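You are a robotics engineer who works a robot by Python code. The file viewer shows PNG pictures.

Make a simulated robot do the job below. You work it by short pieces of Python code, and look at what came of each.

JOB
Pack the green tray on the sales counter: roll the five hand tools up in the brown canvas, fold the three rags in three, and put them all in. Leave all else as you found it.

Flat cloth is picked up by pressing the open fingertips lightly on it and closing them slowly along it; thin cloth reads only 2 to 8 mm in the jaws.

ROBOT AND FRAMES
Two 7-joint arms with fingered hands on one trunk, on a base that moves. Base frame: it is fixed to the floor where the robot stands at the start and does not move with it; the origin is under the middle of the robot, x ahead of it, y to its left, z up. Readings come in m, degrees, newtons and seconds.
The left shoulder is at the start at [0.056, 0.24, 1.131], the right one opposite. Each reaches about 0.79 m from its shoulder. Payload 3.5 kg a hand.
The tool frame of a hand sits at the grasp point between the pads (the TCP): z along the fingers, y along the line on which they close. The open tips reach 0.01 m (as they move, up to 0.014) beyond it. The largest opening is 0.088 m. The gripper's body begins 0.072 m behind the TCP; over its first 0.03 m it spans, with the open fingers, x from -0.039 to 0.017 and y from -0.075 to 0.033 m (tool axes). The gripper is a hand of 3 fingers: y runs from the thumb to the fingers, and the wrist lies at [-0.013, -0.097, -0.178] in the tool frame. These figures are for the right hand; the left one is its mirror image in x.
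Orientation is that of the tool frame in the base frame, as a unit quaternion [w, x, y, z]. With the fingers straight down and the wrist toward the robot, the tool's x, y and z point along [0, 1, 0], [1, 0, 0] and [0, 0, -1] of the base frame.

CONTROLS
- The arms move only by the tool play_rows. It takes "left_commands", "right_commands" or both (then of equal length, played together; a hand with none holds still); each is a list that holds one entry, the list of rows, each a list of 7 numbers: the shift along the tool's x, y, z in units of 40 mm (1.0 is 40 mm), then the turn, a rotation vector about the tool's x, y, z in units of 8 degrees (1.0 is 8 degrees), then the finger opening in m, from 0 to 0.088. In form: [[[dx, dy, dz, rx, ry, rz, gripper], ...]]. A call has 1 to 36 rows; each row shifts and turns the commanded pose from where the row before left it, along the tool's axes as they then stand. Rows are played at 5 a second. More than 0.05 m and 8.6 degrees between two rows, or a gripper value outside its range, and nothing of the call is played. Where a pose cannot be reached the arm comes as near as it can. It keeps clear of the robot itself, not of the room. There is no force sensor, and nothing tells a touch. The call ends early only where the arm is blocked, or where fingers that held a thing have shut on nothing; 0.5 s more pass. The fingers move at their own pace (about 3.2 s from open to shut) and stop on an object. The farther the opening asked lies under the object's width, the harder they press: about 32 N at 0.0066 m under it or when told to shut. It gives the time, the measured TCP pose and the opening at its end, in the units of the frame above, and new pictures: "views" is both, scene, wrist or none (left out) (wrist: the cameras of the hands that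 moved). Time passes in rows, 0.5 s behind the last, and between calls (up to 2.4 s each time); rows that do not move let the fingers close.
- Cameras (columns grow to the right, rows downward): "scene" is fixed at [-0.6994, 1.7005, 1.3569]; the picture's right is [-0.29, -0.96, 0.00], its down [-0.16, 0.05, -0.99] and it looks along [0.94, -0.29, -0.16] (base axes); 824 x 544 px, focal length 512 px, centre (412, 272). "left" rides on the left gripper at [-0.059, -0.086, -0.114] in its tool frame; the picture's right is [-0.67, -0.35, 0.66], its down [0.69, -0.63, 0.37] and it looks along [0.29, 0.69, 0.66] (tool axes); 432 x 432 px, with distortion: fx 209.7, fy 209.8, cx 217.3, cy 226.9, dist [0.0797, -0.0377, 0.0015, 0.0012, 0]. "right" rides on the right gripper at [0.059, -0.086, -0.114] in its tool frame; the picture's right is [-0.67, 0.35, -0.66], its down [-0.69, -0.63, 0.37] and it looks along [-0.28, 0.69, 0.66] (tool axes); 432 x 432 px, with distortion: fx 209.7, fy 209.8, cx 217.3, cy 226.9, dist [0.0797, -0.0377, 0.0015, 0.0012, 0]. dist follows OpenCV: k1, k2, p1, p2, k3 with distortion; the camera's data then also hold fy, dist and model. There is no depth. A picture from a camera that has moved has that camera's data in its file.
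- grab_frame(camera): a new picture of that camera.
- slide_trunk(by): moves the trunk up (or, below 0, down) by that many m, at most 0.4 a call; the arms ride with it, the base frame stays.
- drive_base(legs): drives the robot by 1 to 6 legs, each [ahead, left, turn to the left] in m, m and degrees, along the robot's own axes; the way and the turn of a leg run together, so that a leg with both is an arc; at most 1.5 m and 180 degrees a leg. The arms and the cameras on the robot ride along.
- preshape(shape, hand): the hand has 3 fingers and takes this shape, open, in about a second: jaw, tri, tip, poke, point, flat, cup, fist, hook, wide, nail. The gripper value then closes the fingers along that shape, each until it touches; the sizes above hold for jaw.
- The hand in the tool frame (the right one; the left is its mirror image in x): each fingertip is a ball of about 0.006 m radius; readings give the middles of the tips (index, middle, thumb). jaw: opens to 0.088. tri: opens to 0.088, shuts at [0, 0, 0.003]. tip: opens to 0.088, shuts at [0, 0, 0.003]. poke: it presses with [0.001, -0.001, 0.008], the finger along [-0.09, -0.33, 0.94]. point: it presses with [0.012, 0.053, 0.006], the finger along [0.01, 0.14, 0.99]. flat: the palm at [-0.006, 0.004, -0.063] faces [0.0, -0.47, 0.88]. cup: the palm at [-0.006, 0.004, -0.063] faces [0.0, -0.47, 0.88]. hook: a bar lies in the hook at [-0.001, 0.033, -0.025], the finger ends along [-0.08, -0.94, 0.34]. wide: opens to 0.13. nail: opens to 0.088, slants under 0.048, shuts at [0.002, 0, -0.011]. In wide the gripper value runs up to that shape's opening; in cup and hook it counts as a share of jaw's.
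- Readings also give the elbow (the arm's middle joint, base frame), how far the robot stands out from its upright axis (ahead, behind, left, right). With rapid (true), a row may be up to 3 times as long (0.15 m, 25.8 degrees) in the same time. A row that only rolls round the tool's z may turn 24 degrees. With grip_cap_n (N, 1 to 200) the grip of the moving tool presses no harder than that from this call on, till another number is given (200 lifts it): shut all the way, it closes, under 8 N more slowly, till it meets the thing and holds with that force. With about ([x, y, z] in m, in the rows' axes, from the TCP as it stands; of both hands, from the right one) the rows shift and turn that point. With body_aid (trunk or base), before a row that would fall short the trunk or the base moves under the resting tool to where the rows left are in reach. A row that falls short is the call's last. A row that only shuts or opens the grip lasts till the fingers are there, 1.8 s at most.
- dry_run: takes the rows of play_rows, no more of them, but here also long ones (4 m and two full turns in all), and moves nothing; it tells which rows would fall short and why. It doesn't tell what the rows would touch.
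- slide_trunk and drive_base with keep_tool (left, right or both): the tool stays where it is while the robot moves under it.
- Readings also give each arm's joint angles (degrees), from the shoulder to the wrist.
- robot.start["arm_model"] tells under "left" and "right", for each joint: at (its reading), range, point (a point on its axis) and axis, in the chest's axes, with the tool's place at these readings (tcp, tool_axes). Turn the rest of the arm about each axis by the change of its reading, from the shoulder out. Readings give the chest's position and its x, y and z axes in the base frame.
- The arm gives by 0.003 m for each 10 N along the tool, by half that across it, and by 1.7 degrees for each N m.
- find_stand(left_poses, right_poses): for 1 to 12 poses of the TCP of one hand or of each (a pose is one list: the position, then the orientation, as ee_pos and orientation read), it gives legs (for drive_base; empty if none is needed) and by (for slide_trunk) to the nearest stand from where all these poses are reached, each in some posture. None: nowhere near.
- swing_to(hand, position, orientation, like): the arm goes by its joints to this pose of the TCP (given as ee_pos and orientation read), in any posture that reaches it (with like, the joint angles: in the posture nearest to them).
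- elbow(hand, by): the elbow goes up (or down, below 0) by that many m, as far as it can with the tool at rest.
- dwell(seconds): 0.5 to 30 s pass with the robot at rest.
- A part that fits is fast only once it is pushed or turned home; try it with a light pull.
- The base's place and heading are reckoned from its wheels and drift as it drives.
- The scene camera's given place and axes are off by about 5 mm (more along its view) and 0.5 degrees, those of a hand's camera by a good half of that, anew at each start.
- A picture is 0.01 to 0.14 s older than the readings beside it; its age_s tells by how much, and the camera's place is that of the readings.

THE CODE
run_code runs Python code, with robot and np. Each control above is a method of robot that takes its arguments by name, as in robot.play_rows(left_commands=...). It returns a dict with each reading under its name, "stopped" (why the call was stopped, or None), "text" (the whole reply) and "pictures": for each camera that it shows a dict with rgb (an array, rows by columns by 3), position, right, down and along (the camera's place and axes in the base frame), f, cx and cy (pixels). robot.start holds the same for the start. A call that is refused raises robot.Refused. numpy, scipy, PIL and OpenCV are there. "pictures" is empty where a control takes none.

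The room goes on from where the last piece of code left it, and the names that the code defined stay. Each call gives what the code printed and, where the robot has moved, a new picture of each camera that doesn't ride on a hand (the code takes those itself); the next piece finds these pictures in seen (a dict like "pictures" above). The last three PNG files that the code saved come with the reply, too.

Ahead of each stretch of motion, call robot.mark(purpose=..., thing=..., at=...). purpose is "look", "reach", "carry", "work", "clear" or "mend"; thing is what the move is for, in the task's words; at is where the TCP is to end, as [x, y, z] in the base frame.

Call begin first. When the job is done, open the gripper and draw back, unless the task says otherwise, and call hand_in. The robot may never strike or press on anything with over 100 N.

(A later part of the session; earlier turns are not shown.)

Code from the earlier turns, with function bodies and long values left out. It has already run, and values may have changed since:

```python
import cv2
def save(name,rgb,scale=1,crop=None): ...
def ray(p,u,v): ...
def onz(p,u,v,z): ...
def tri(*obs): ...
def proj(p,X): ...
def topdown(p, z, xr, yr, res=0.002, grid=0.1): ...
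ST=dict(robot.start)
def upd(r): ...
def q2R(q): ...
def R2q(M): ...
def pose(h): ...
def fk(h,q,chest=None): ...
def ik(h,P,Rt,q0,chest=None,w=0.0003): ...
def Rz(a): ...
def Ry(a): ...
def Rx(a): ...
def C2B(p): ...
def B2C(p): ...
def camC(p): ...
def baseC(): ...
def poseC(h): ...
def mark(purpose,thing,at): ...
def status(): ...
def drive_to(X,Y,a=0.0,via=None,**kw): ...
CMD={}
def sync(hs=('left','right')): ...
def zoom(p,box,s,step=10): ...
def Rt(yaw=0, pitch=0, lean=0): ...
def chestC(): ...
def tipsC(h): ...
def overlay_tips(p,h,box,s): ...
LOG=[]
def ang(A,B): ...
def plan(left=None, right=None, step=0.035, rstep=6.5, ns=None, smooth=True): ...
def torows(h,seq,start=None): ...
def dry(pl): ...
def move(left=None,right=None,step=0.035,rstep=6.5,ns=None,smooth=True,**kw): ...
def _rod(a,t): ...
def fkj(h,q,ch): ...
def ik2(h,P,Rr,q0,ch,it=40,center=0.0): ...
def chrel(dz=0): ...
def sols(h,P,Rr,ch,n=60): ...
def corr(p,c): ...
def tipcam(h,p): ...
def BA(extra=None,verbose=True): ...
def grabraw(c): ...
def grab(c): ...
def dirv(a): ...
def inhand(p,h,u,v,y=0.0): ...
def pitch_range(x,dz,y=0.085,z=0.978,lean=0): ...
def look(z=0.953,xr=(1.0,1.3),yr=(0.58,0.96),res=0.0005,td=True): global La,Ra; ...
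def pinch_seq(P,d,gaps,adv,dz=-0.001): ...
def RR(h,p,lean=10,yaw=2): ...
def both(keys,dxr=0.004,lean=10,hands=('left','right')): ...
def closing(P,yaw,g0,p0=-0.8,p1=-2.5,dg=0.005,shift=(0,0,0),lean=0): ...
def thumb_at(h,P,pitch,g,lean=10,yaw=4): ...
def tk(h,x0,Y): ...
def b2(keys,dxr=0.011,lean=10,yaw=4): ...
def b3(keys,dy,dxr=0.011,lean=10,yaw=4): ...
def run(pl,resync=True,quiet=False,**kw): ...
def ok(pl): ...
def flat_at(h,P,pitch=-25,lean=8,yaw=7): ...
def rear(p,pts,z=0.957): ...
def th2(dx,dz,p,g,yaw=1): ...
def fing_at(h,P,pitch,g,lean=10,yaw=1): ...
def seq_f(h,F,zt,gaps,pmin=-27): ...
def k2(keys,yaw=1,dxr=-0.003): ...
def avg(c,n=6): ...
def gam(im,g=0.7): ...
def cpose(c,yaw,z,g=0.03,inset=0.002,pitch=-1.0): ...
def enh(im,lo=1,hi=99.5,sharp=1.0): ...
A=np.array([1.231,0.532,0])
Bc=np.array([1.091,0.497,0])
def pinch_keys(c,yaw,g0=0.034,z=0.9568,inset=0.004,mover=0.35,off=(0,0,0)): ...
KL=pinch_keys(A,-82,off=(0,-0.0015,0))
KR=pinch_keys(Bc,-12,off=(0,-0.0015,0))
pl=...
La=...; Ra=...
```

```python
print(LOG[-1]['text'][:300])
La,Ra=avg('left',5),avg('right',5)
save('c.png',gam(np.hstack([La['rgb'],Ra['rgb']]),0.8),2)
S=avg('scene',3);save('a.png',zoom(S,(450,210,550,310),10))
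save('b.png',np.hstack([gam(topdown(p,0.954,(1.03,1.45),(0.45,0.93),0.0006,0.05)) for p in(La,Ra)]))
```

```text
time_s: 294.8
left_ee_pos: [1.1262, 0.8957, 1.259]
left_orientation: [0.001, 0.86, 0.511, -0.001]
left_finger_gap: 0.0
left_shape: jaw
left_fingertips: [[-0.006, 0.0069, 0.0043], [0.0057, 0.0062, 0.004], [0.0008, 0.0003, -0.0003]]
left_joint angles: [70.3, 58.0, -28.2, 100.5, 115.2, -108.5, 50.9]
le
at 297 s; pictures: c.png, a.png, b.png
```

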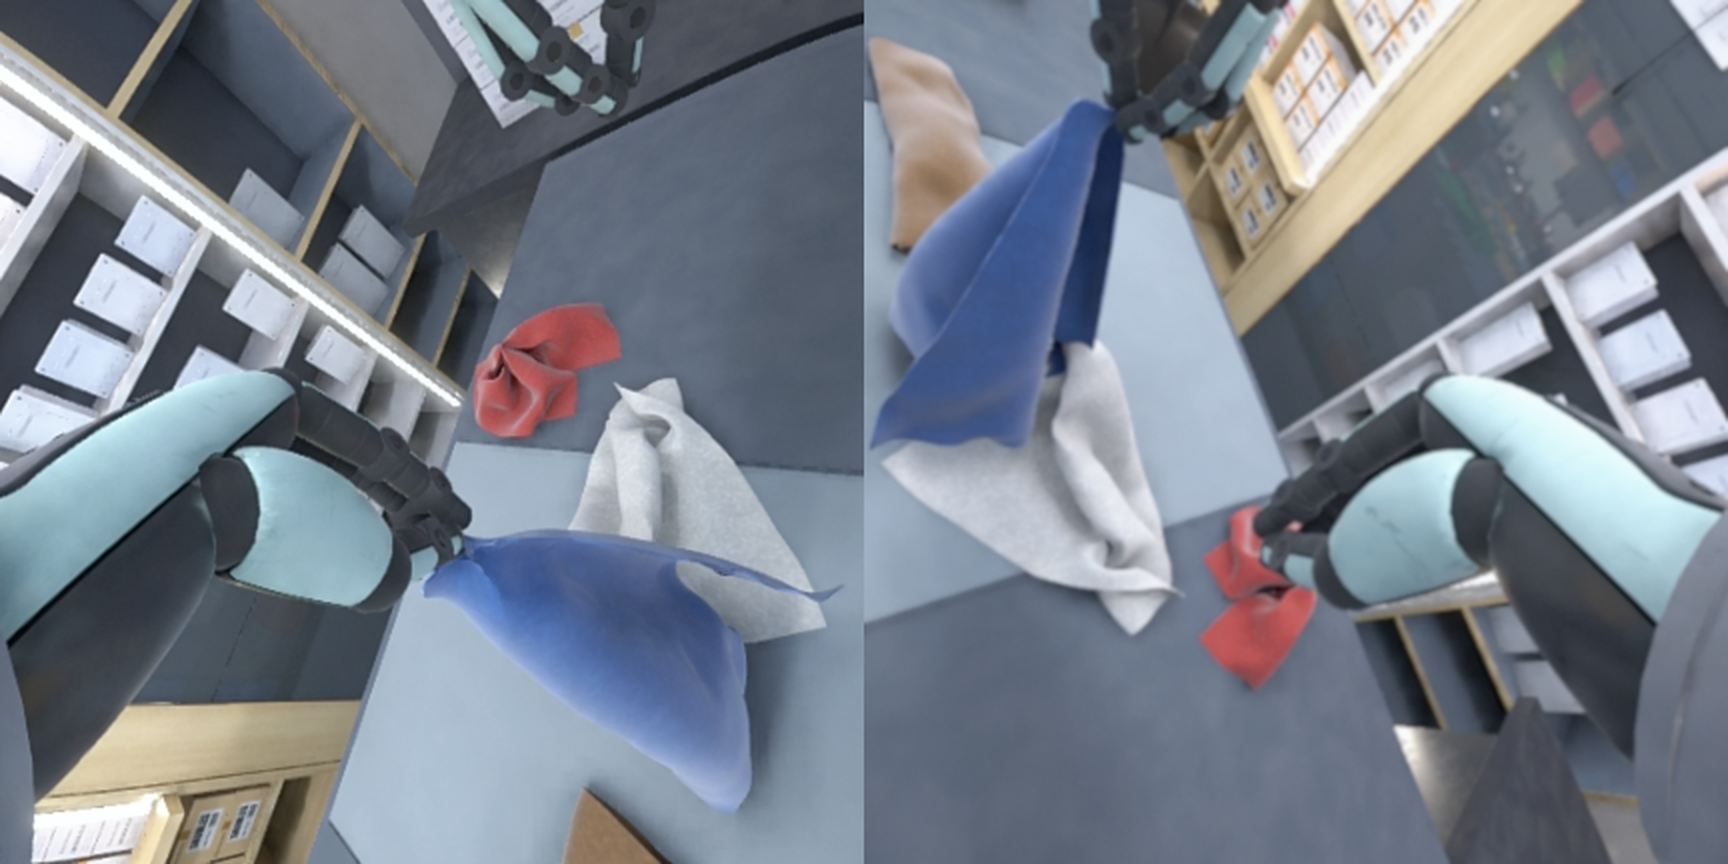

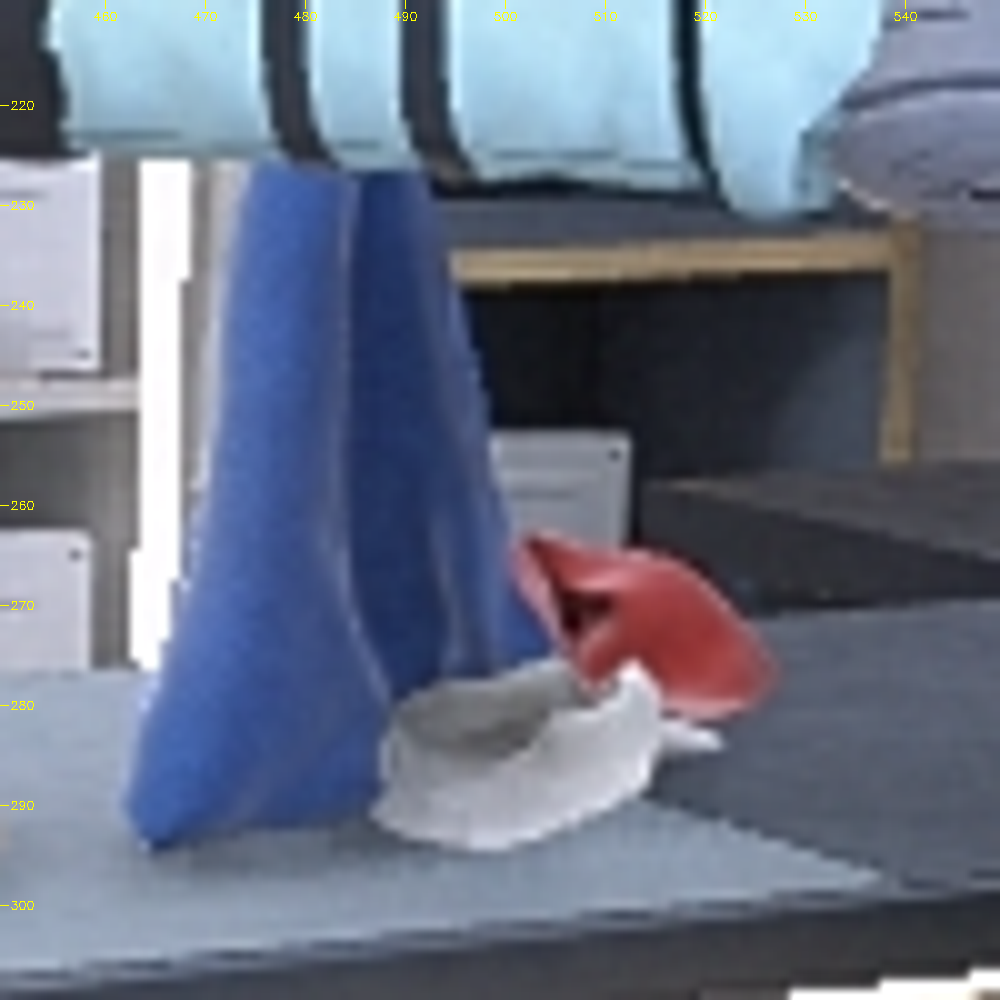

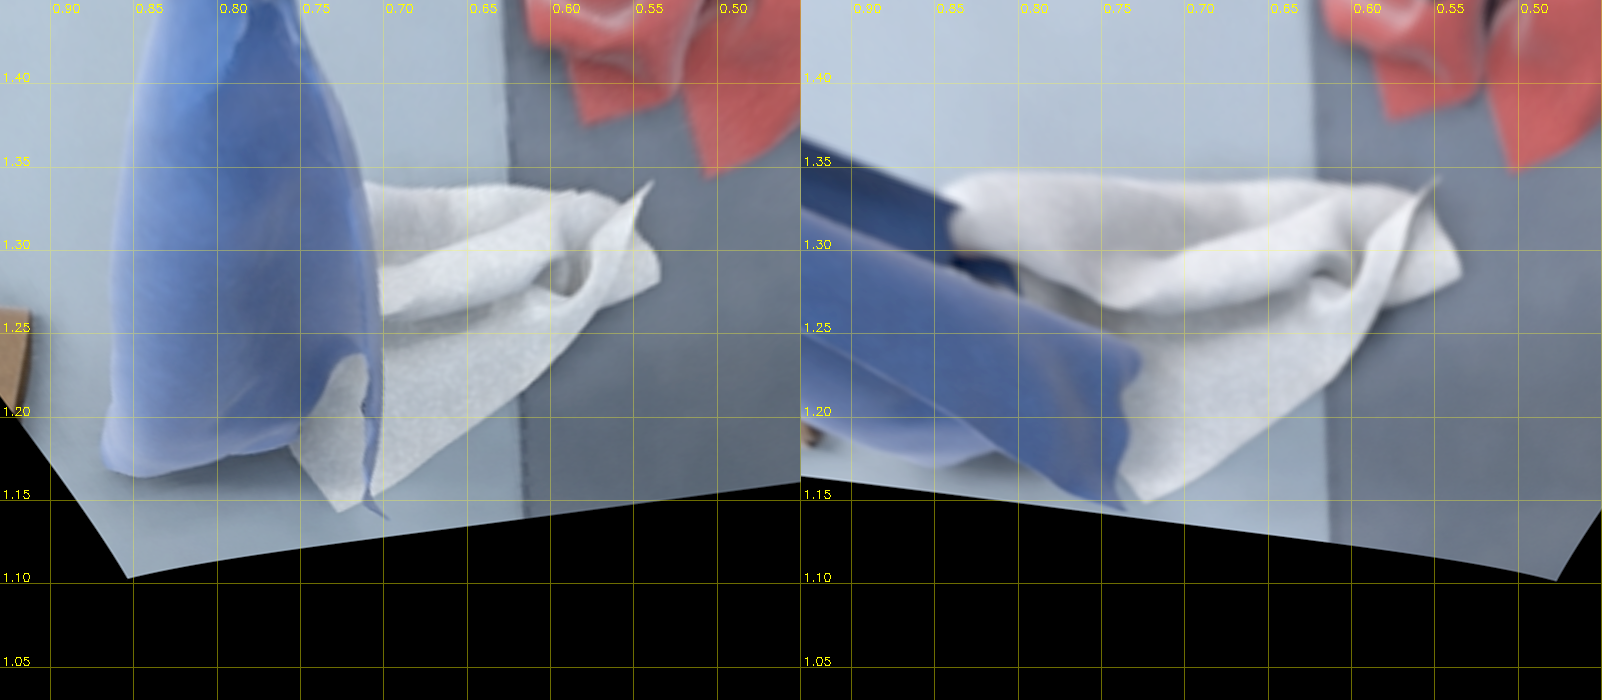

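```python
Bp=tri([(La,843/2,586/2),(Ra,8/2,447/2)]) if False else None
```

```text
(*obs)
at 297 s; pictures: none, as the robot has not moved
```

```python
Bp,e=tri((La,843/2,586/2),(Ra,8/2,447/2));print(Bp,e,np.linalg.norm(Bp-poseC('left')[0]))
print('white W1',tri((La,826/2,628/2),(Ra,19/2,462/2)),'W3',tri((La,614/2,383/2),(Ra,(1185-864)/2,596/2)),'W2',tri((La,677/2,378/2),(Ra,(1133-864)/2,635/2)))
for yw in (20,40,55):
    for P in ([1.22,0.70,1.40],[1.22,0.62,1.40]):
        print(yw,P,ok(plan(left=[(P,Rt(yw),None)])))
for l in (45,60,75):
    print(l,ok(plan(right=[([1.22,0.48,1.17],RR('right',0,l,0),0.04),([1.22,0.58,1.13],None,None)])))
```

```text
[1.1377 0.7087 1.0231] [0.003116903655287963, 0.0031169036552881205] 0.2557124449884552
white W1 (array([1.1466, 0.7279, 0.9428]), [0.003598386468444069, 0.00359838646844398]) W3 (array([1.3358, 0.5467, 0.9668]), [0.0021273181204540877, 0.0021273181204539476]) W2 (array([1.2839, 0.5324, 0.9501]), [0.0035434050721958347, 0.003543405072195929])
20 [1.22, 0.7, 1.4] True
20 [1.22, 0.62, 1.4] True
40 [1.22, 0.7, 1.4] True
40 [1.22, 0.62, 1.4] True
55 [1.22, 0.7, 1.4] True
55 [1.22, 0.62, 1.4] True
45 True
60 True
75 True
at 297 s; pictures: scene
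```

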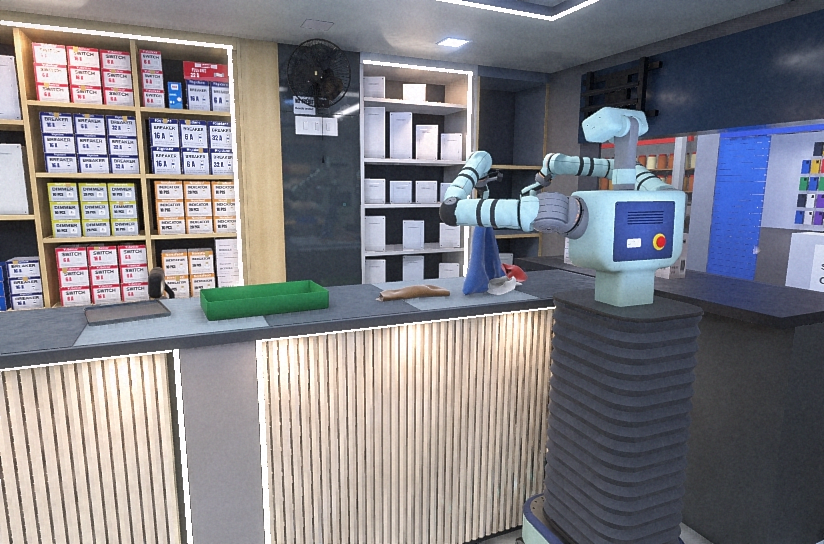

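```python
mark('mend','blue rag',[1.22,0.62,1.39])
pl=plan(left=[([1.22,0.755,1.37],Rt(-15),None),([1.22,0.62,1.39],Rt(28),None)],
        right=[([1.21,0.44,1.24],RR('right',0,30,15),0.05),([1.20,0.38,1.20],RR('right',0,58,0),0.05)],ns=[7,8])
if ok(pl):
    run(pl)
    upd(robot.dwell(seconds=1.0))
    La,Ra=avg('left',3),avg('right',3)
    save('c.png',gam(np.hstack([La['rgb'],Ra['rgb']]),0.8),2)
    S=avg('scene',3);save('a.png',zoom(S,(450,140,600,310),6))
```

```text
left [1.22   0.6173 1.3902] err mm [-0.  -2.7  0.2] deg 0.4 gap 0.0 q [ 124.   37.  -75.   73.  134. -134.  134.] elb [1.   0.83 1.48]
right [1.1996 0.377  1.1999] err mm [-0.4 -3.  -0.1] deg 0.4 gap 0.0504 q [ 63.  90. -62. 116. 121. -21.  52.] elb [0.87 0.05 1.32]
at 304 s; pictures: scene, c.png, a.png
```

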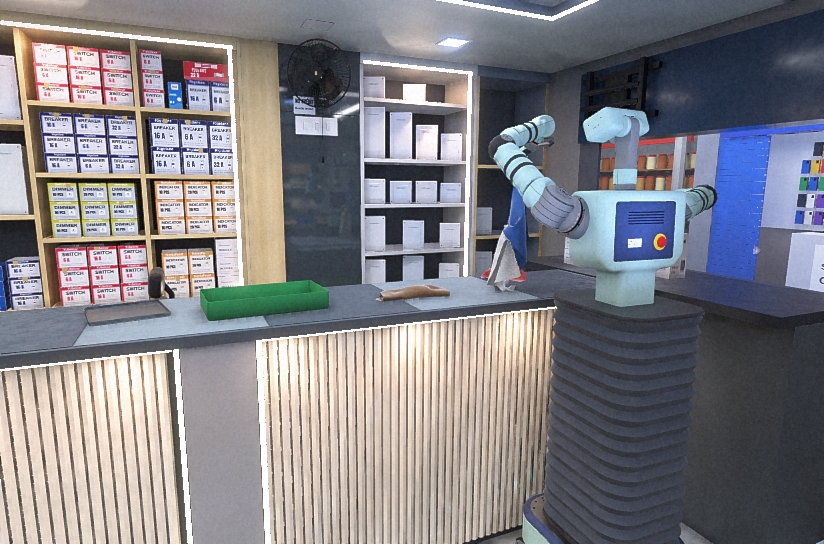

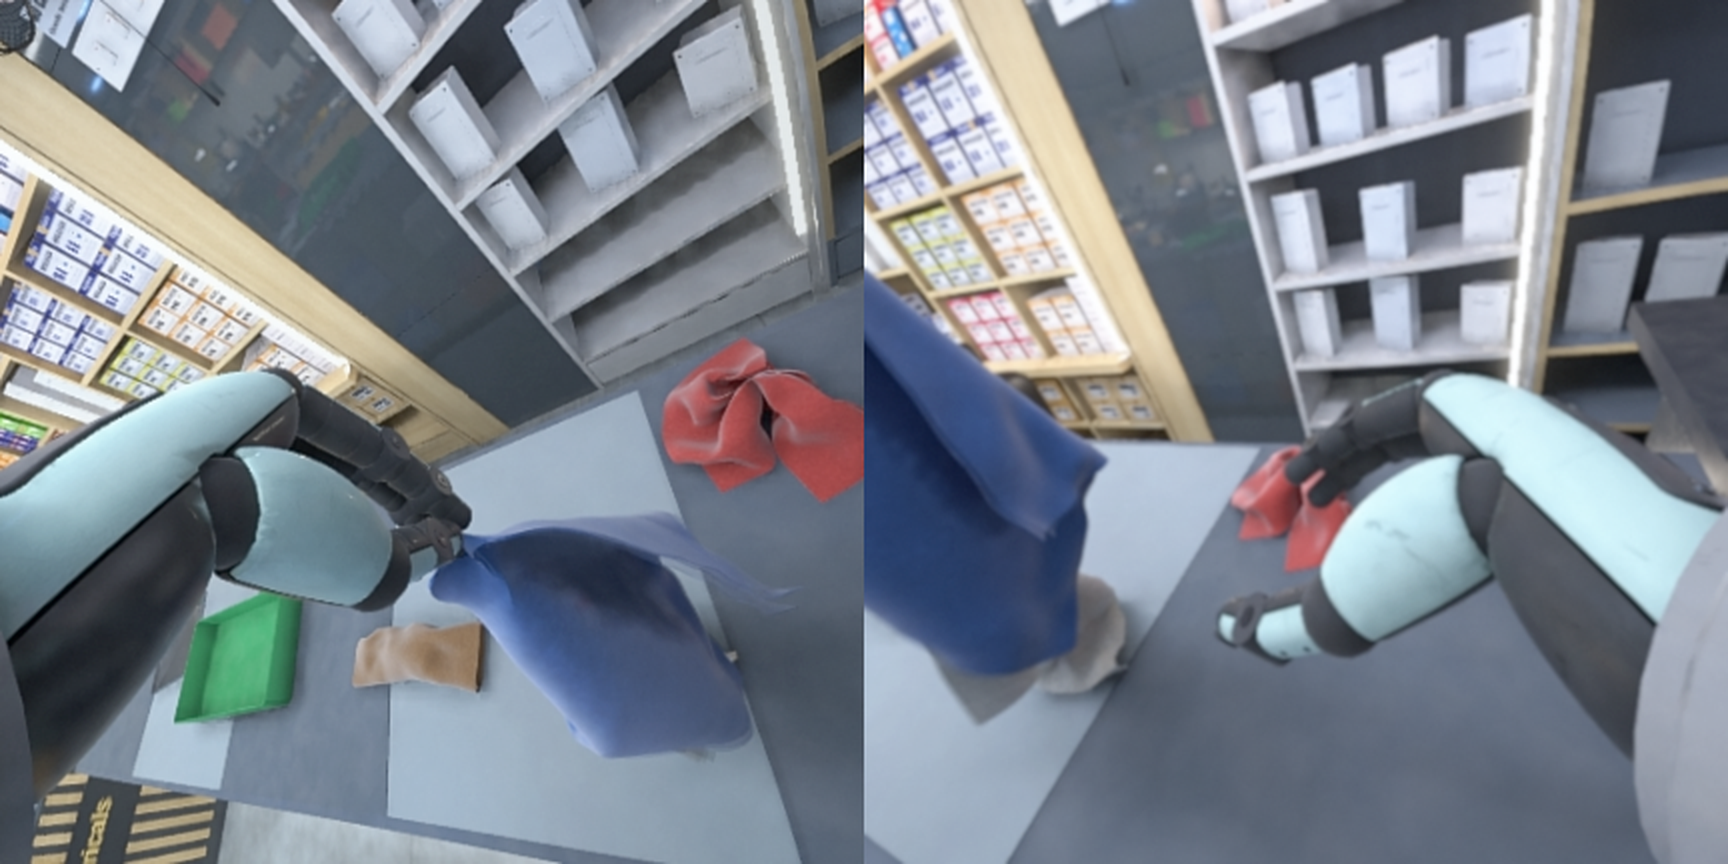

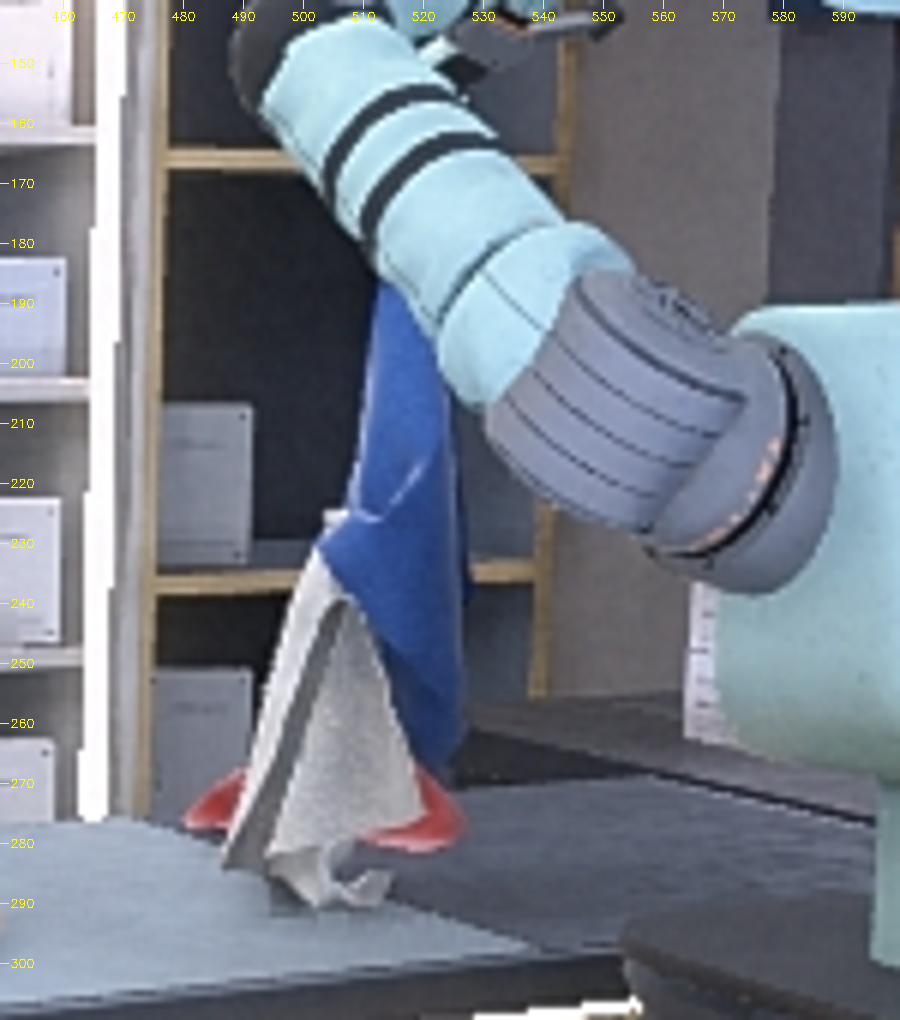

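```python
S=avg('scene',16);La,Ra=avg('left',4),avg('right',4)
save('a.png',enh(zoom(S,(480,200,540,300),12),sharp=0.6))
save('c.png',gam(np.hstack([La['rgb'],Ra['rgb']]),0.8),2)
```

```text
at 305 s; pictures: a.png, c.png
```

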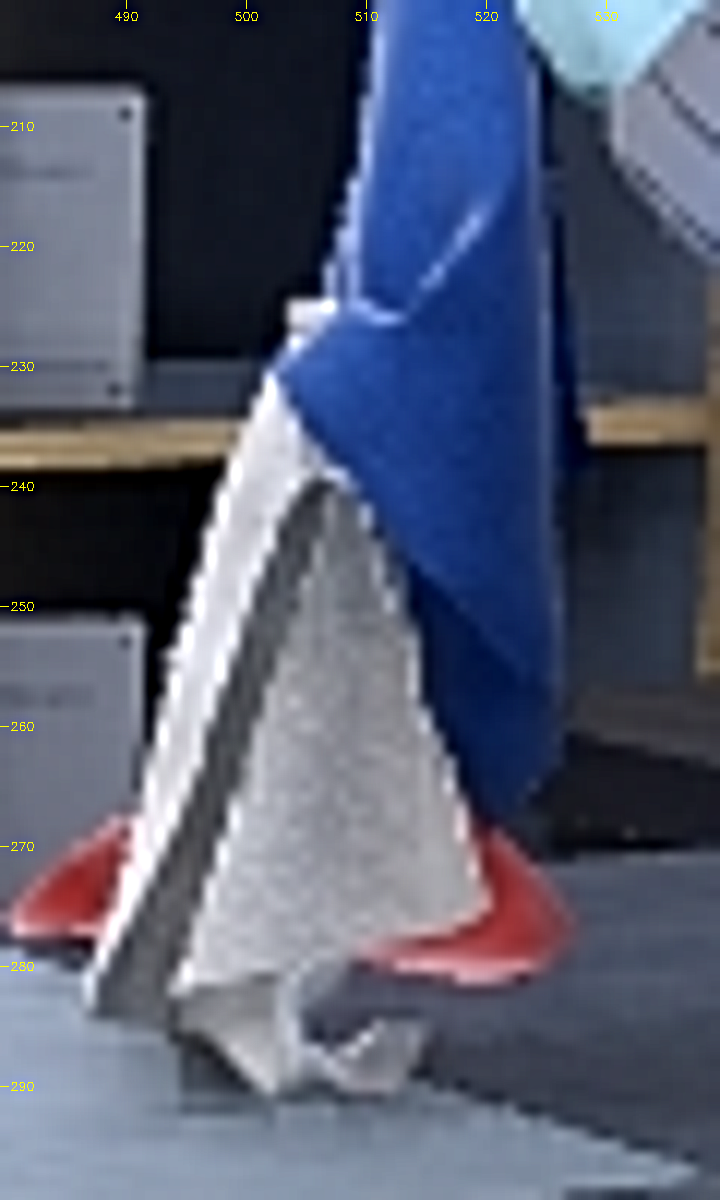

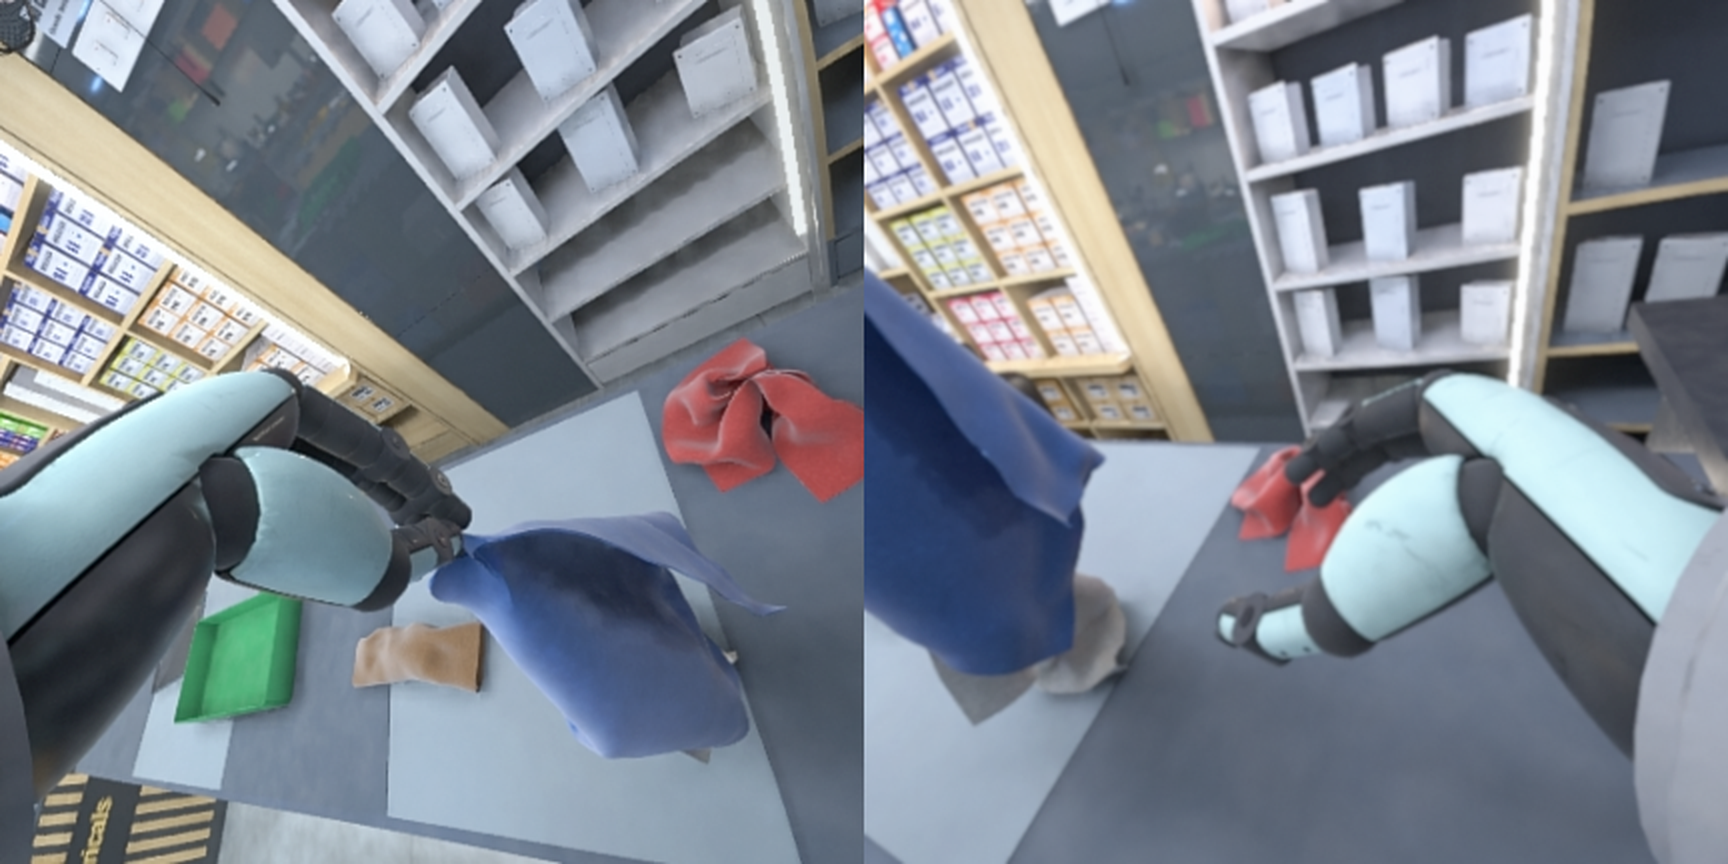

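```python
print([onz(Ra,(u-864)/2,v/2,0.957).round(3) for u,v in[(1085,690),(1128,668),(1045,688)]])
mark('mend','white rag caught on the blue',[1.20,0.58,1.03])
pl=plan(left=[([1.22,0.78,1.31],Rt(20),None)],right=[([1.19,0.52,1.05],RR('right',0,12,50),0.04)],ns=[11])
if ok(pl):
    run(pl)
    La,Ra=avg('left',3),avg('right',3)
    save('c.png',gam(np.hstack([La['rgb'],Ra['rgb']]),0.8),2)
    S=avg('scene',3);save('a.png',zoom(S,(440,190,560,310),8))
    save('b.png',np.hstack([gam(topdown(p,0.954,(1.03,1.45),(0.45,0.93),0.0006,0.05)) for p in(La,Ra)]))
```

```text
[array([1.189, 0.634, 0.957]), array([1.216, 0.606, 0.957]), array([1.18 , 0.677, 0.957])]
left [1.2195 0.7797 1.3097] err mm [-0.5 -0.3 -0.3] deg 0.2 gap 0.0 q [ 101.   65.  -63.  101.  119. -122.  117.] elb [0.97 0.99 1.4 ]
right [1.1901 0.52   1.0502] err mm [ 0.1 -0.   0.2] deg 0.2 gap 0.039 q [ 76.  54. -76. 102. 100. -50.  31.] elb [1.01 0.17 1.27]
at 309 s; pictures: scene, c.png, a.png, b.png
```

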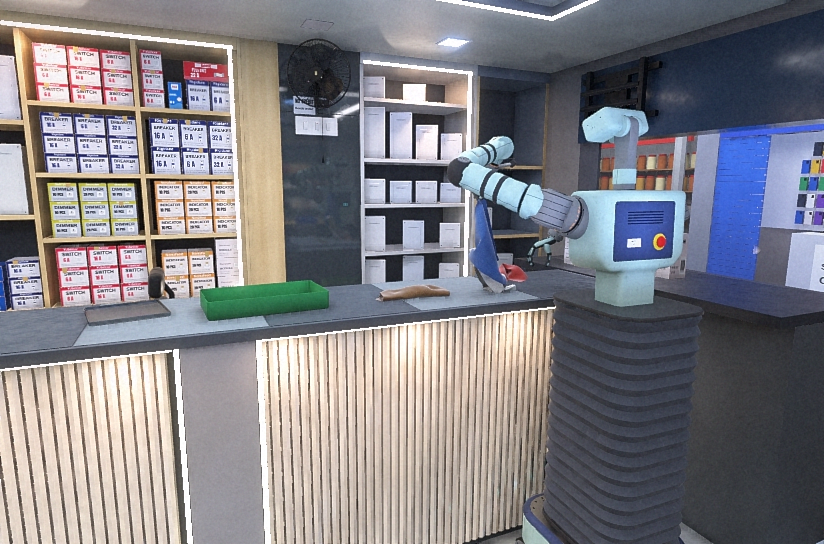

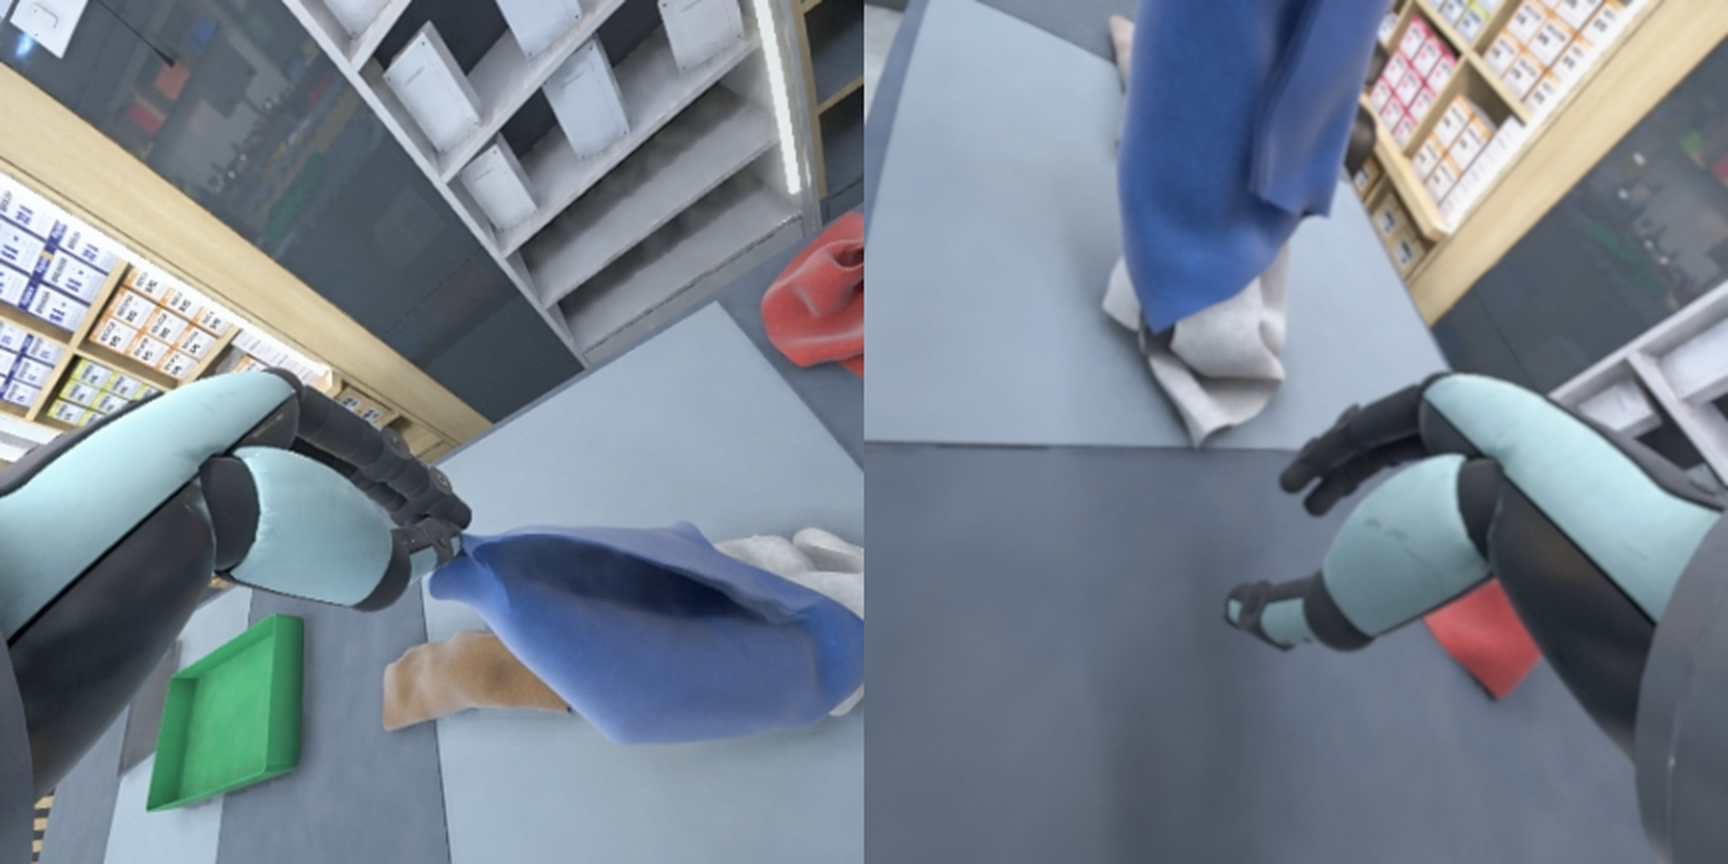

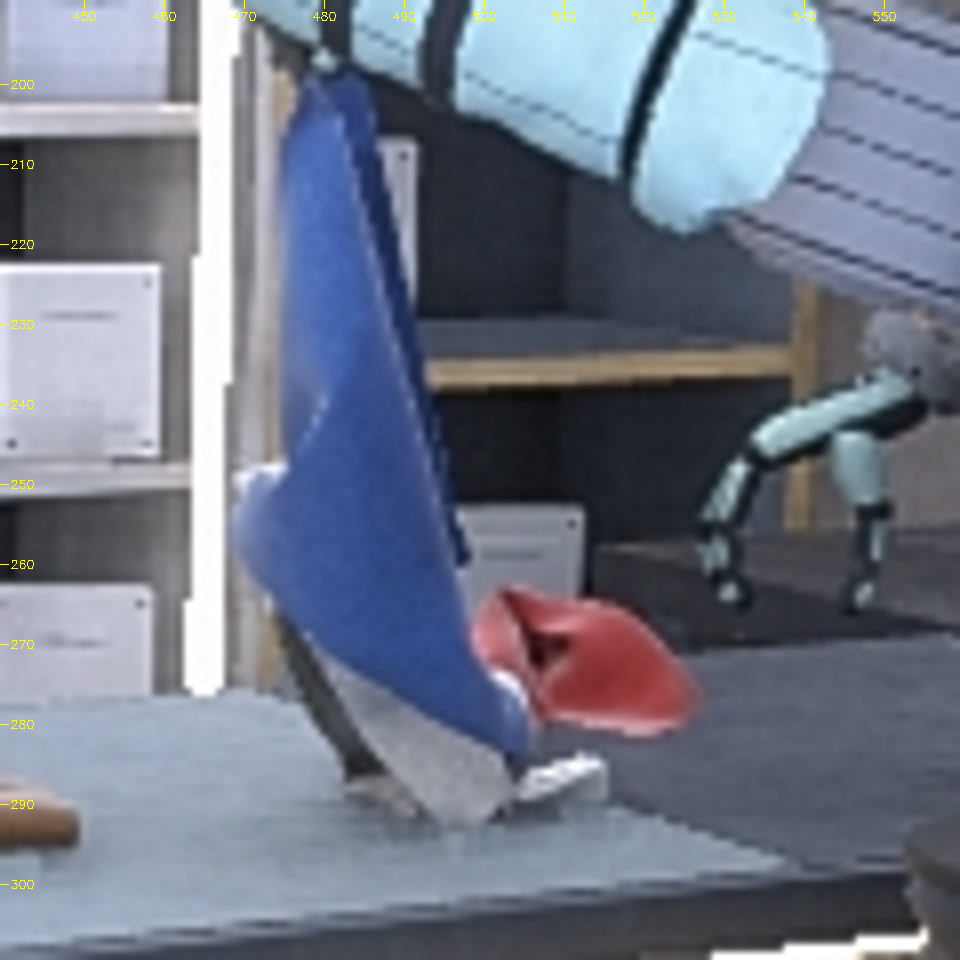

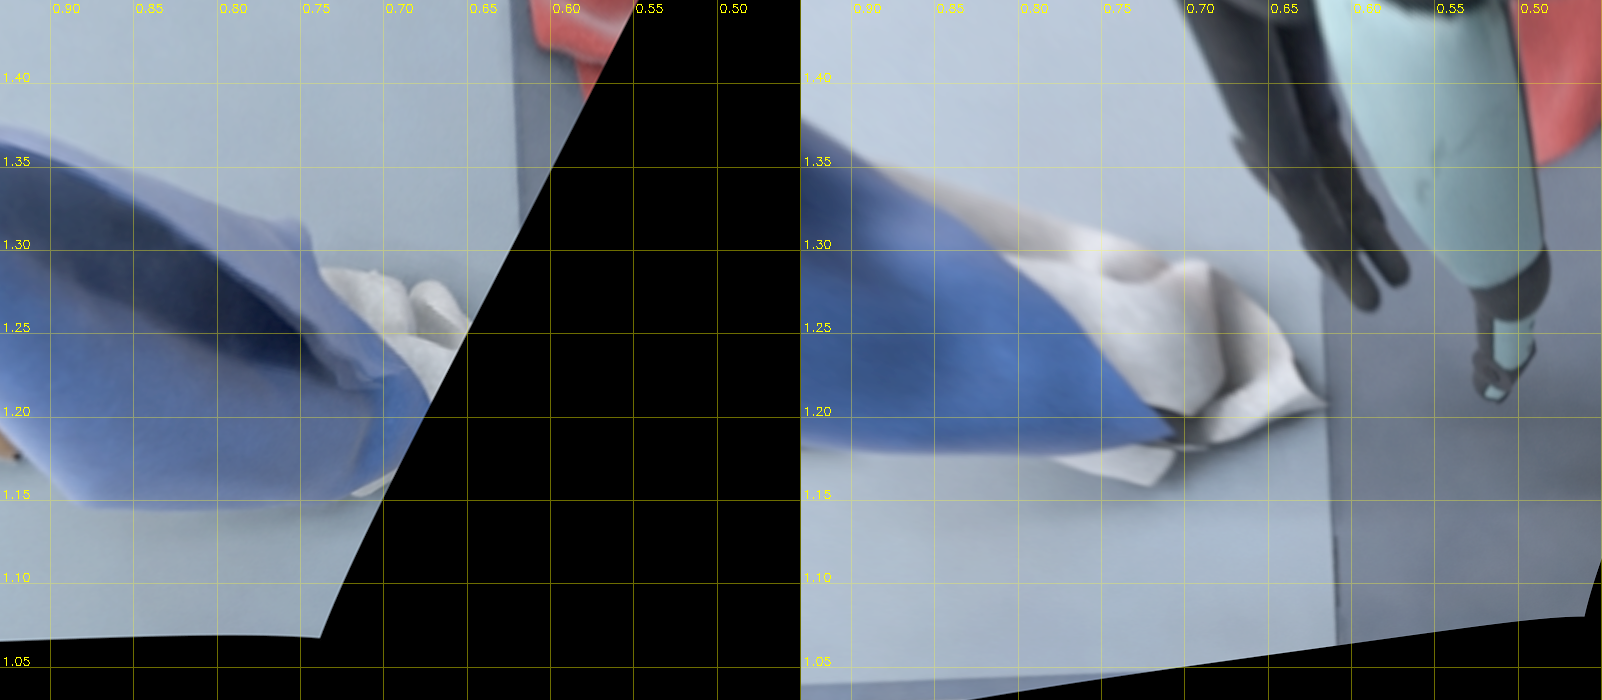

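```python
print(tri((Ra,(1198-864)/2,445/2),(S,515.3,286.5)))
W=np.array([1.204,0.612,0])
KR=pinch_keys(W,80,g0=0.042,z=0.9572,inset=0.0)
KR=[(KR[0][0]+[0,0,0.015],KR[0][1],KR[0][2])]+KR[1:]
pl=plan(right=KR,ns=[6,3]+[1]*(len(KR)-3)+[2],smooth=False)
if ok(pl):
    run(pl,grip_cap_n=25)
    print(ST['right_fingertips'])
    La,Ra=avg('left',3),avg('right',3)
    save('c.png',gam(np.hstack([La['rgb'],Ra['rgb']]),0.8),2)
```

```text
(array([1.1933, 0.5958, 0.9707]), [0.010546610834686948, 0.010546610834687064])
right [1.21   0.6392 0.9595] err mm [-0.5 -9.7  2.3] deg 0.7 gap 0.0024 q [ 71.  23. -73.  71. 104. -52. -12.] elb [1.05 0.31 1.19]
[[0.0073, -0.0041, -0.0015], [-0.009, -0.0001, -0.0014], [-0.0002, -0.0191, 0.0045]]
at 313 s; pictures: scene, c.png
```

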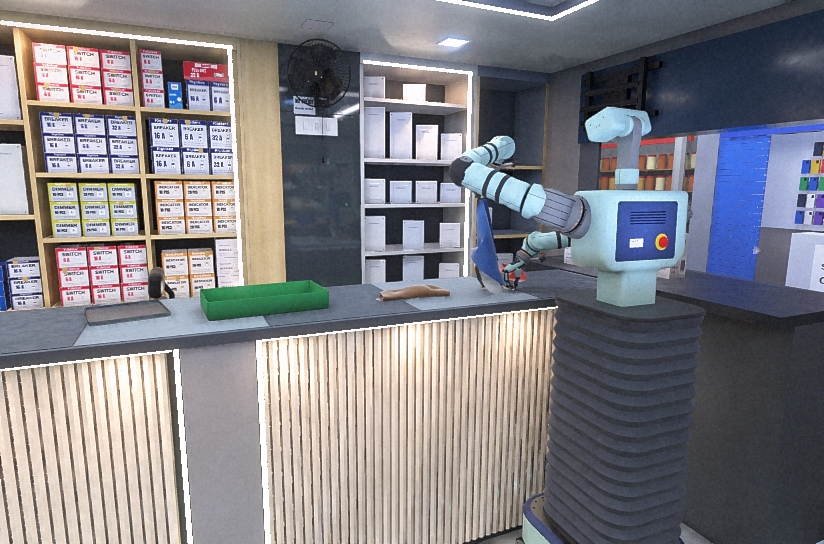

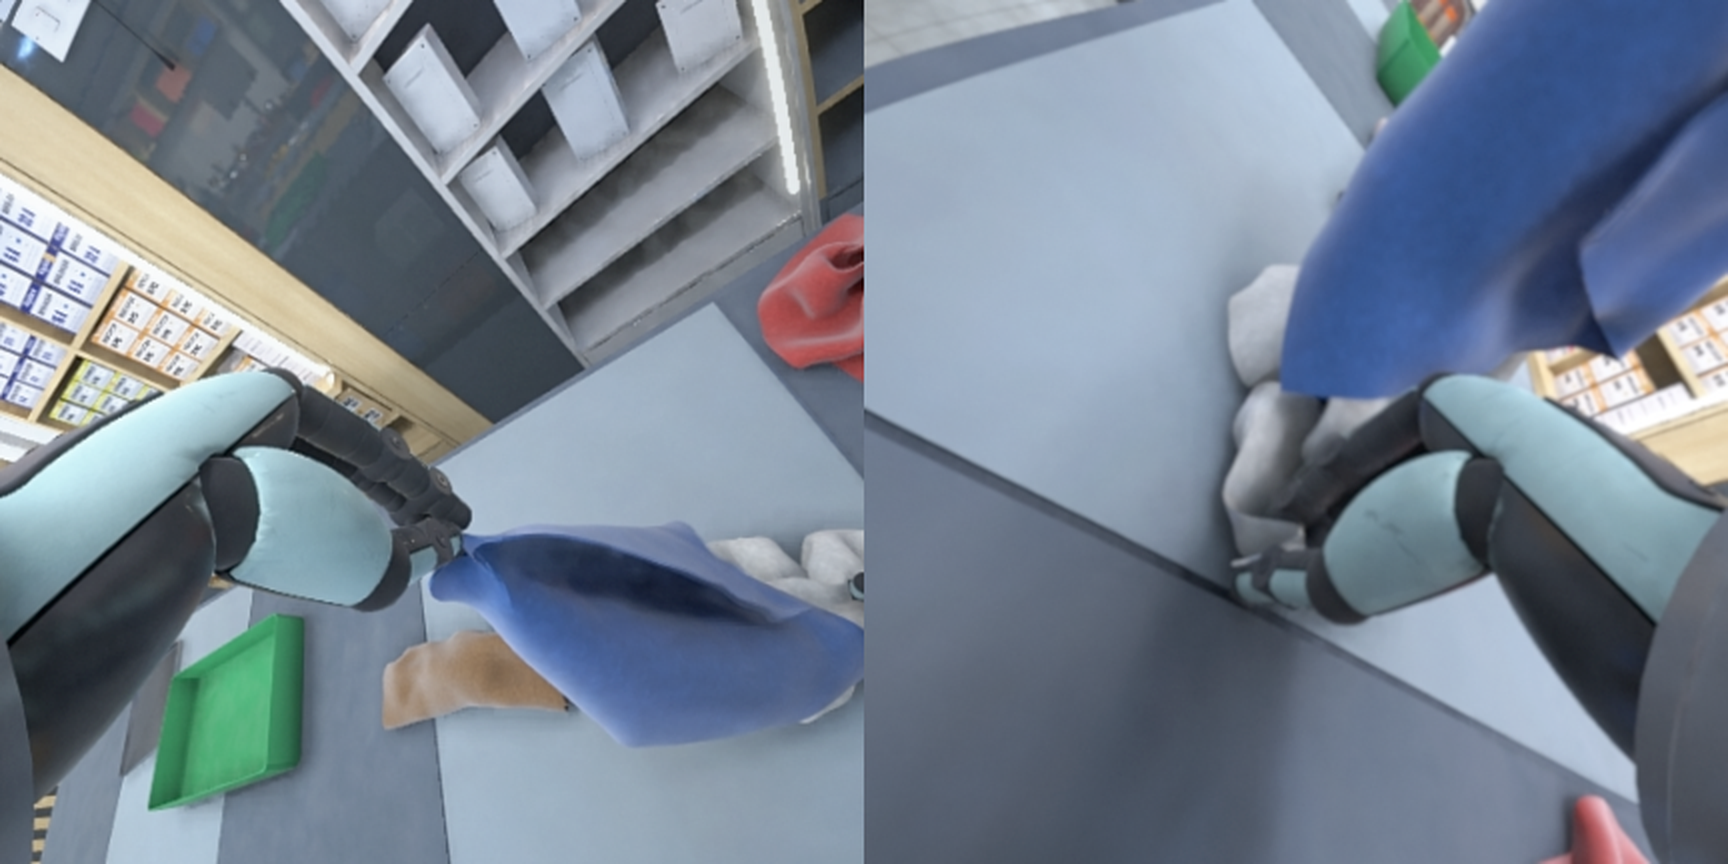

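```python
P0=CMD['right'][0].copy()
pl=plan(right=[(P0+[-0.002,-0.012,0.004],None,None),(P0+[-0.002,-0.014,0.012],None,None),(P0+[-0.002,-0.02,0.03],None,None)],ns=[2,3,2])
run(pl)
print(ST['right_fingertips'])
La,Ra=avg('left',2),avg('right',2)
save('c.png',gam(np.hstack([La['rgb'],Ra['rgb']]),0.8),2)
```

```text
right [1.2094 0.6295 0.9872] err mm [0.9 0.6 0. ] deg 0.2 gap 0.0 q [ 73.  29. -74.  78. 106. -52. -10.] elb [1.05 0.28 1.21]
[[0.003, -0.0006, 0.0013], [-0.0084, -0.0014, -0.0015], [-0.0015, -0.01, 0.0043]]
at 317 s; pictures: scene, c.png
```

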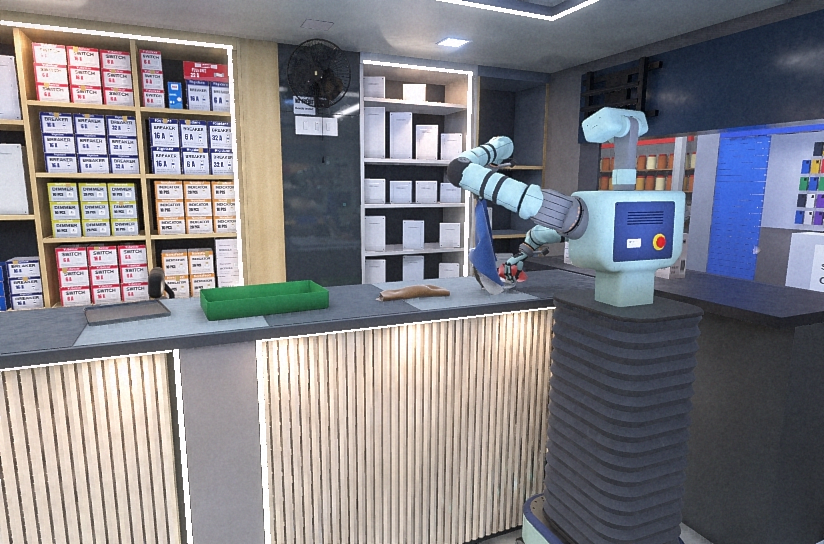

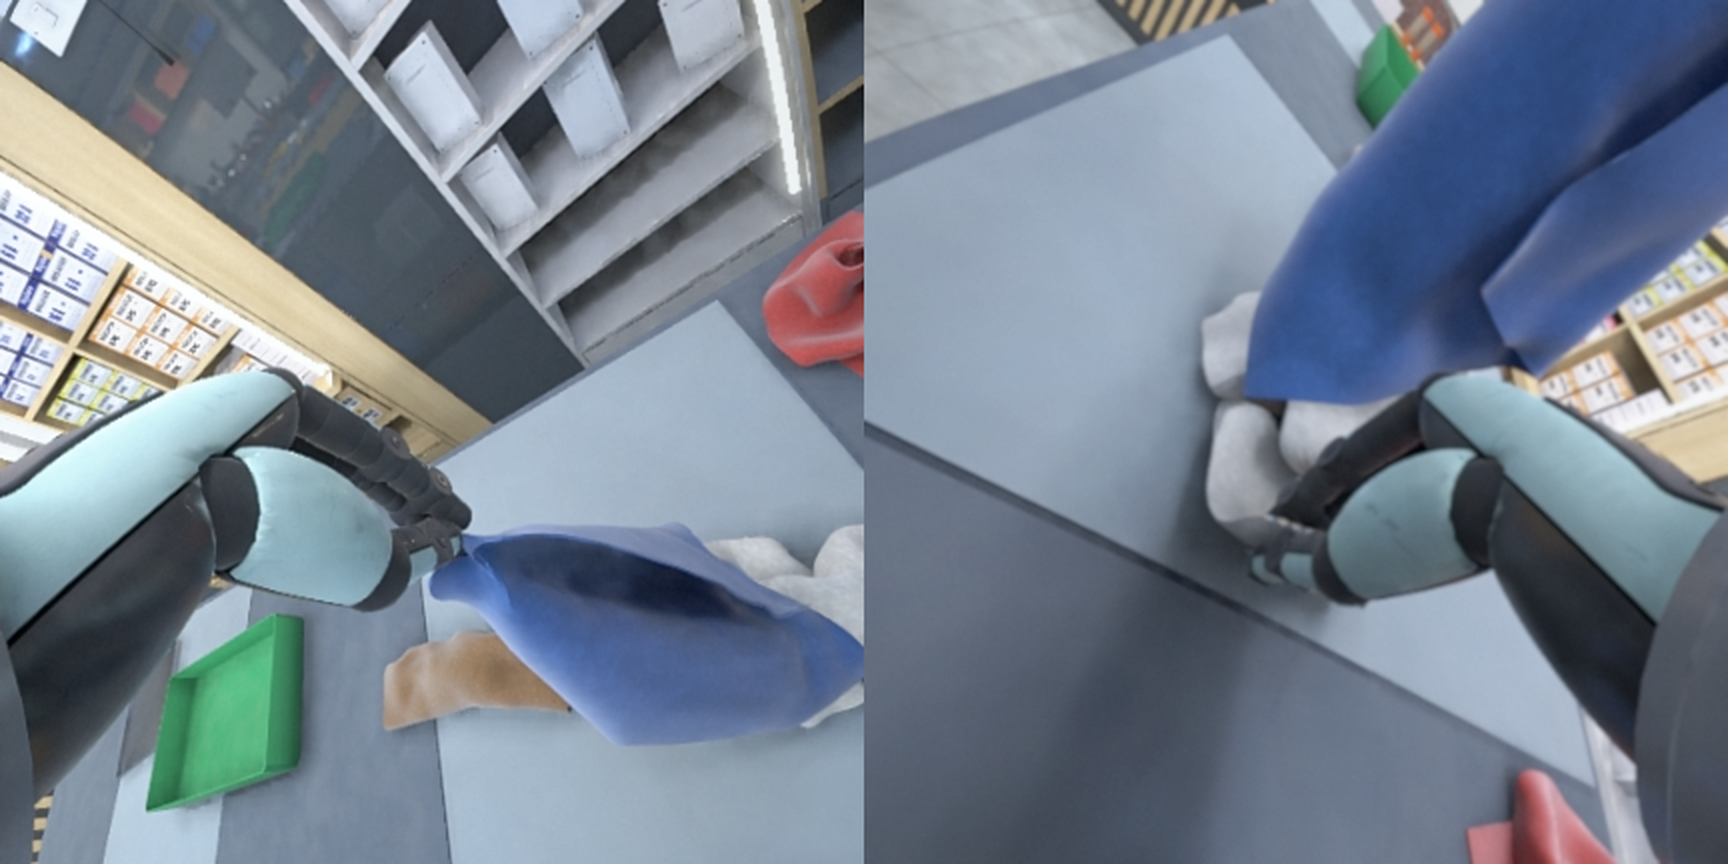

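```python
mark('mend','white rag caught on the blue',[1.20,0.33,1.0])
pl=plan(right=[([1.20,0.40,1.0],Rt(70),None)],ns=[12])
if ok(pl):
    run(pl)
    print(ST['right_fingertips'],ST['left_fingertips'])
    La,Ra=avg('left',2),avg('right',2)
    save('c.png',gam(np.hstack([La['rgb'],Ra['rgb']]),0.8),2)
    S=avg('scene',3);save('a.png',zoom(S,(460,190,580,310),8))
```

```text
right [1.2002 0.3992 1.0007] err mm [ 0.2 -0.8  0.7] deg 0.4 gap 0.0 q [ 62.  63. -68.  98. 114. -53. -18.] elb [0.96 0.12 1.24]
[[0.0049, 0.001, 0.0021], [-0.0083, 0.0014, 0.0014], [-0.0022, -0.0068, 0.0032]] [[-0.006, 0.0069, 0.0043], [0.0057, 0.006, 0.0035], [0.0008, 0.0003, -0.0003]]
at 321 s; pictures: scene, c.png, a.png
```

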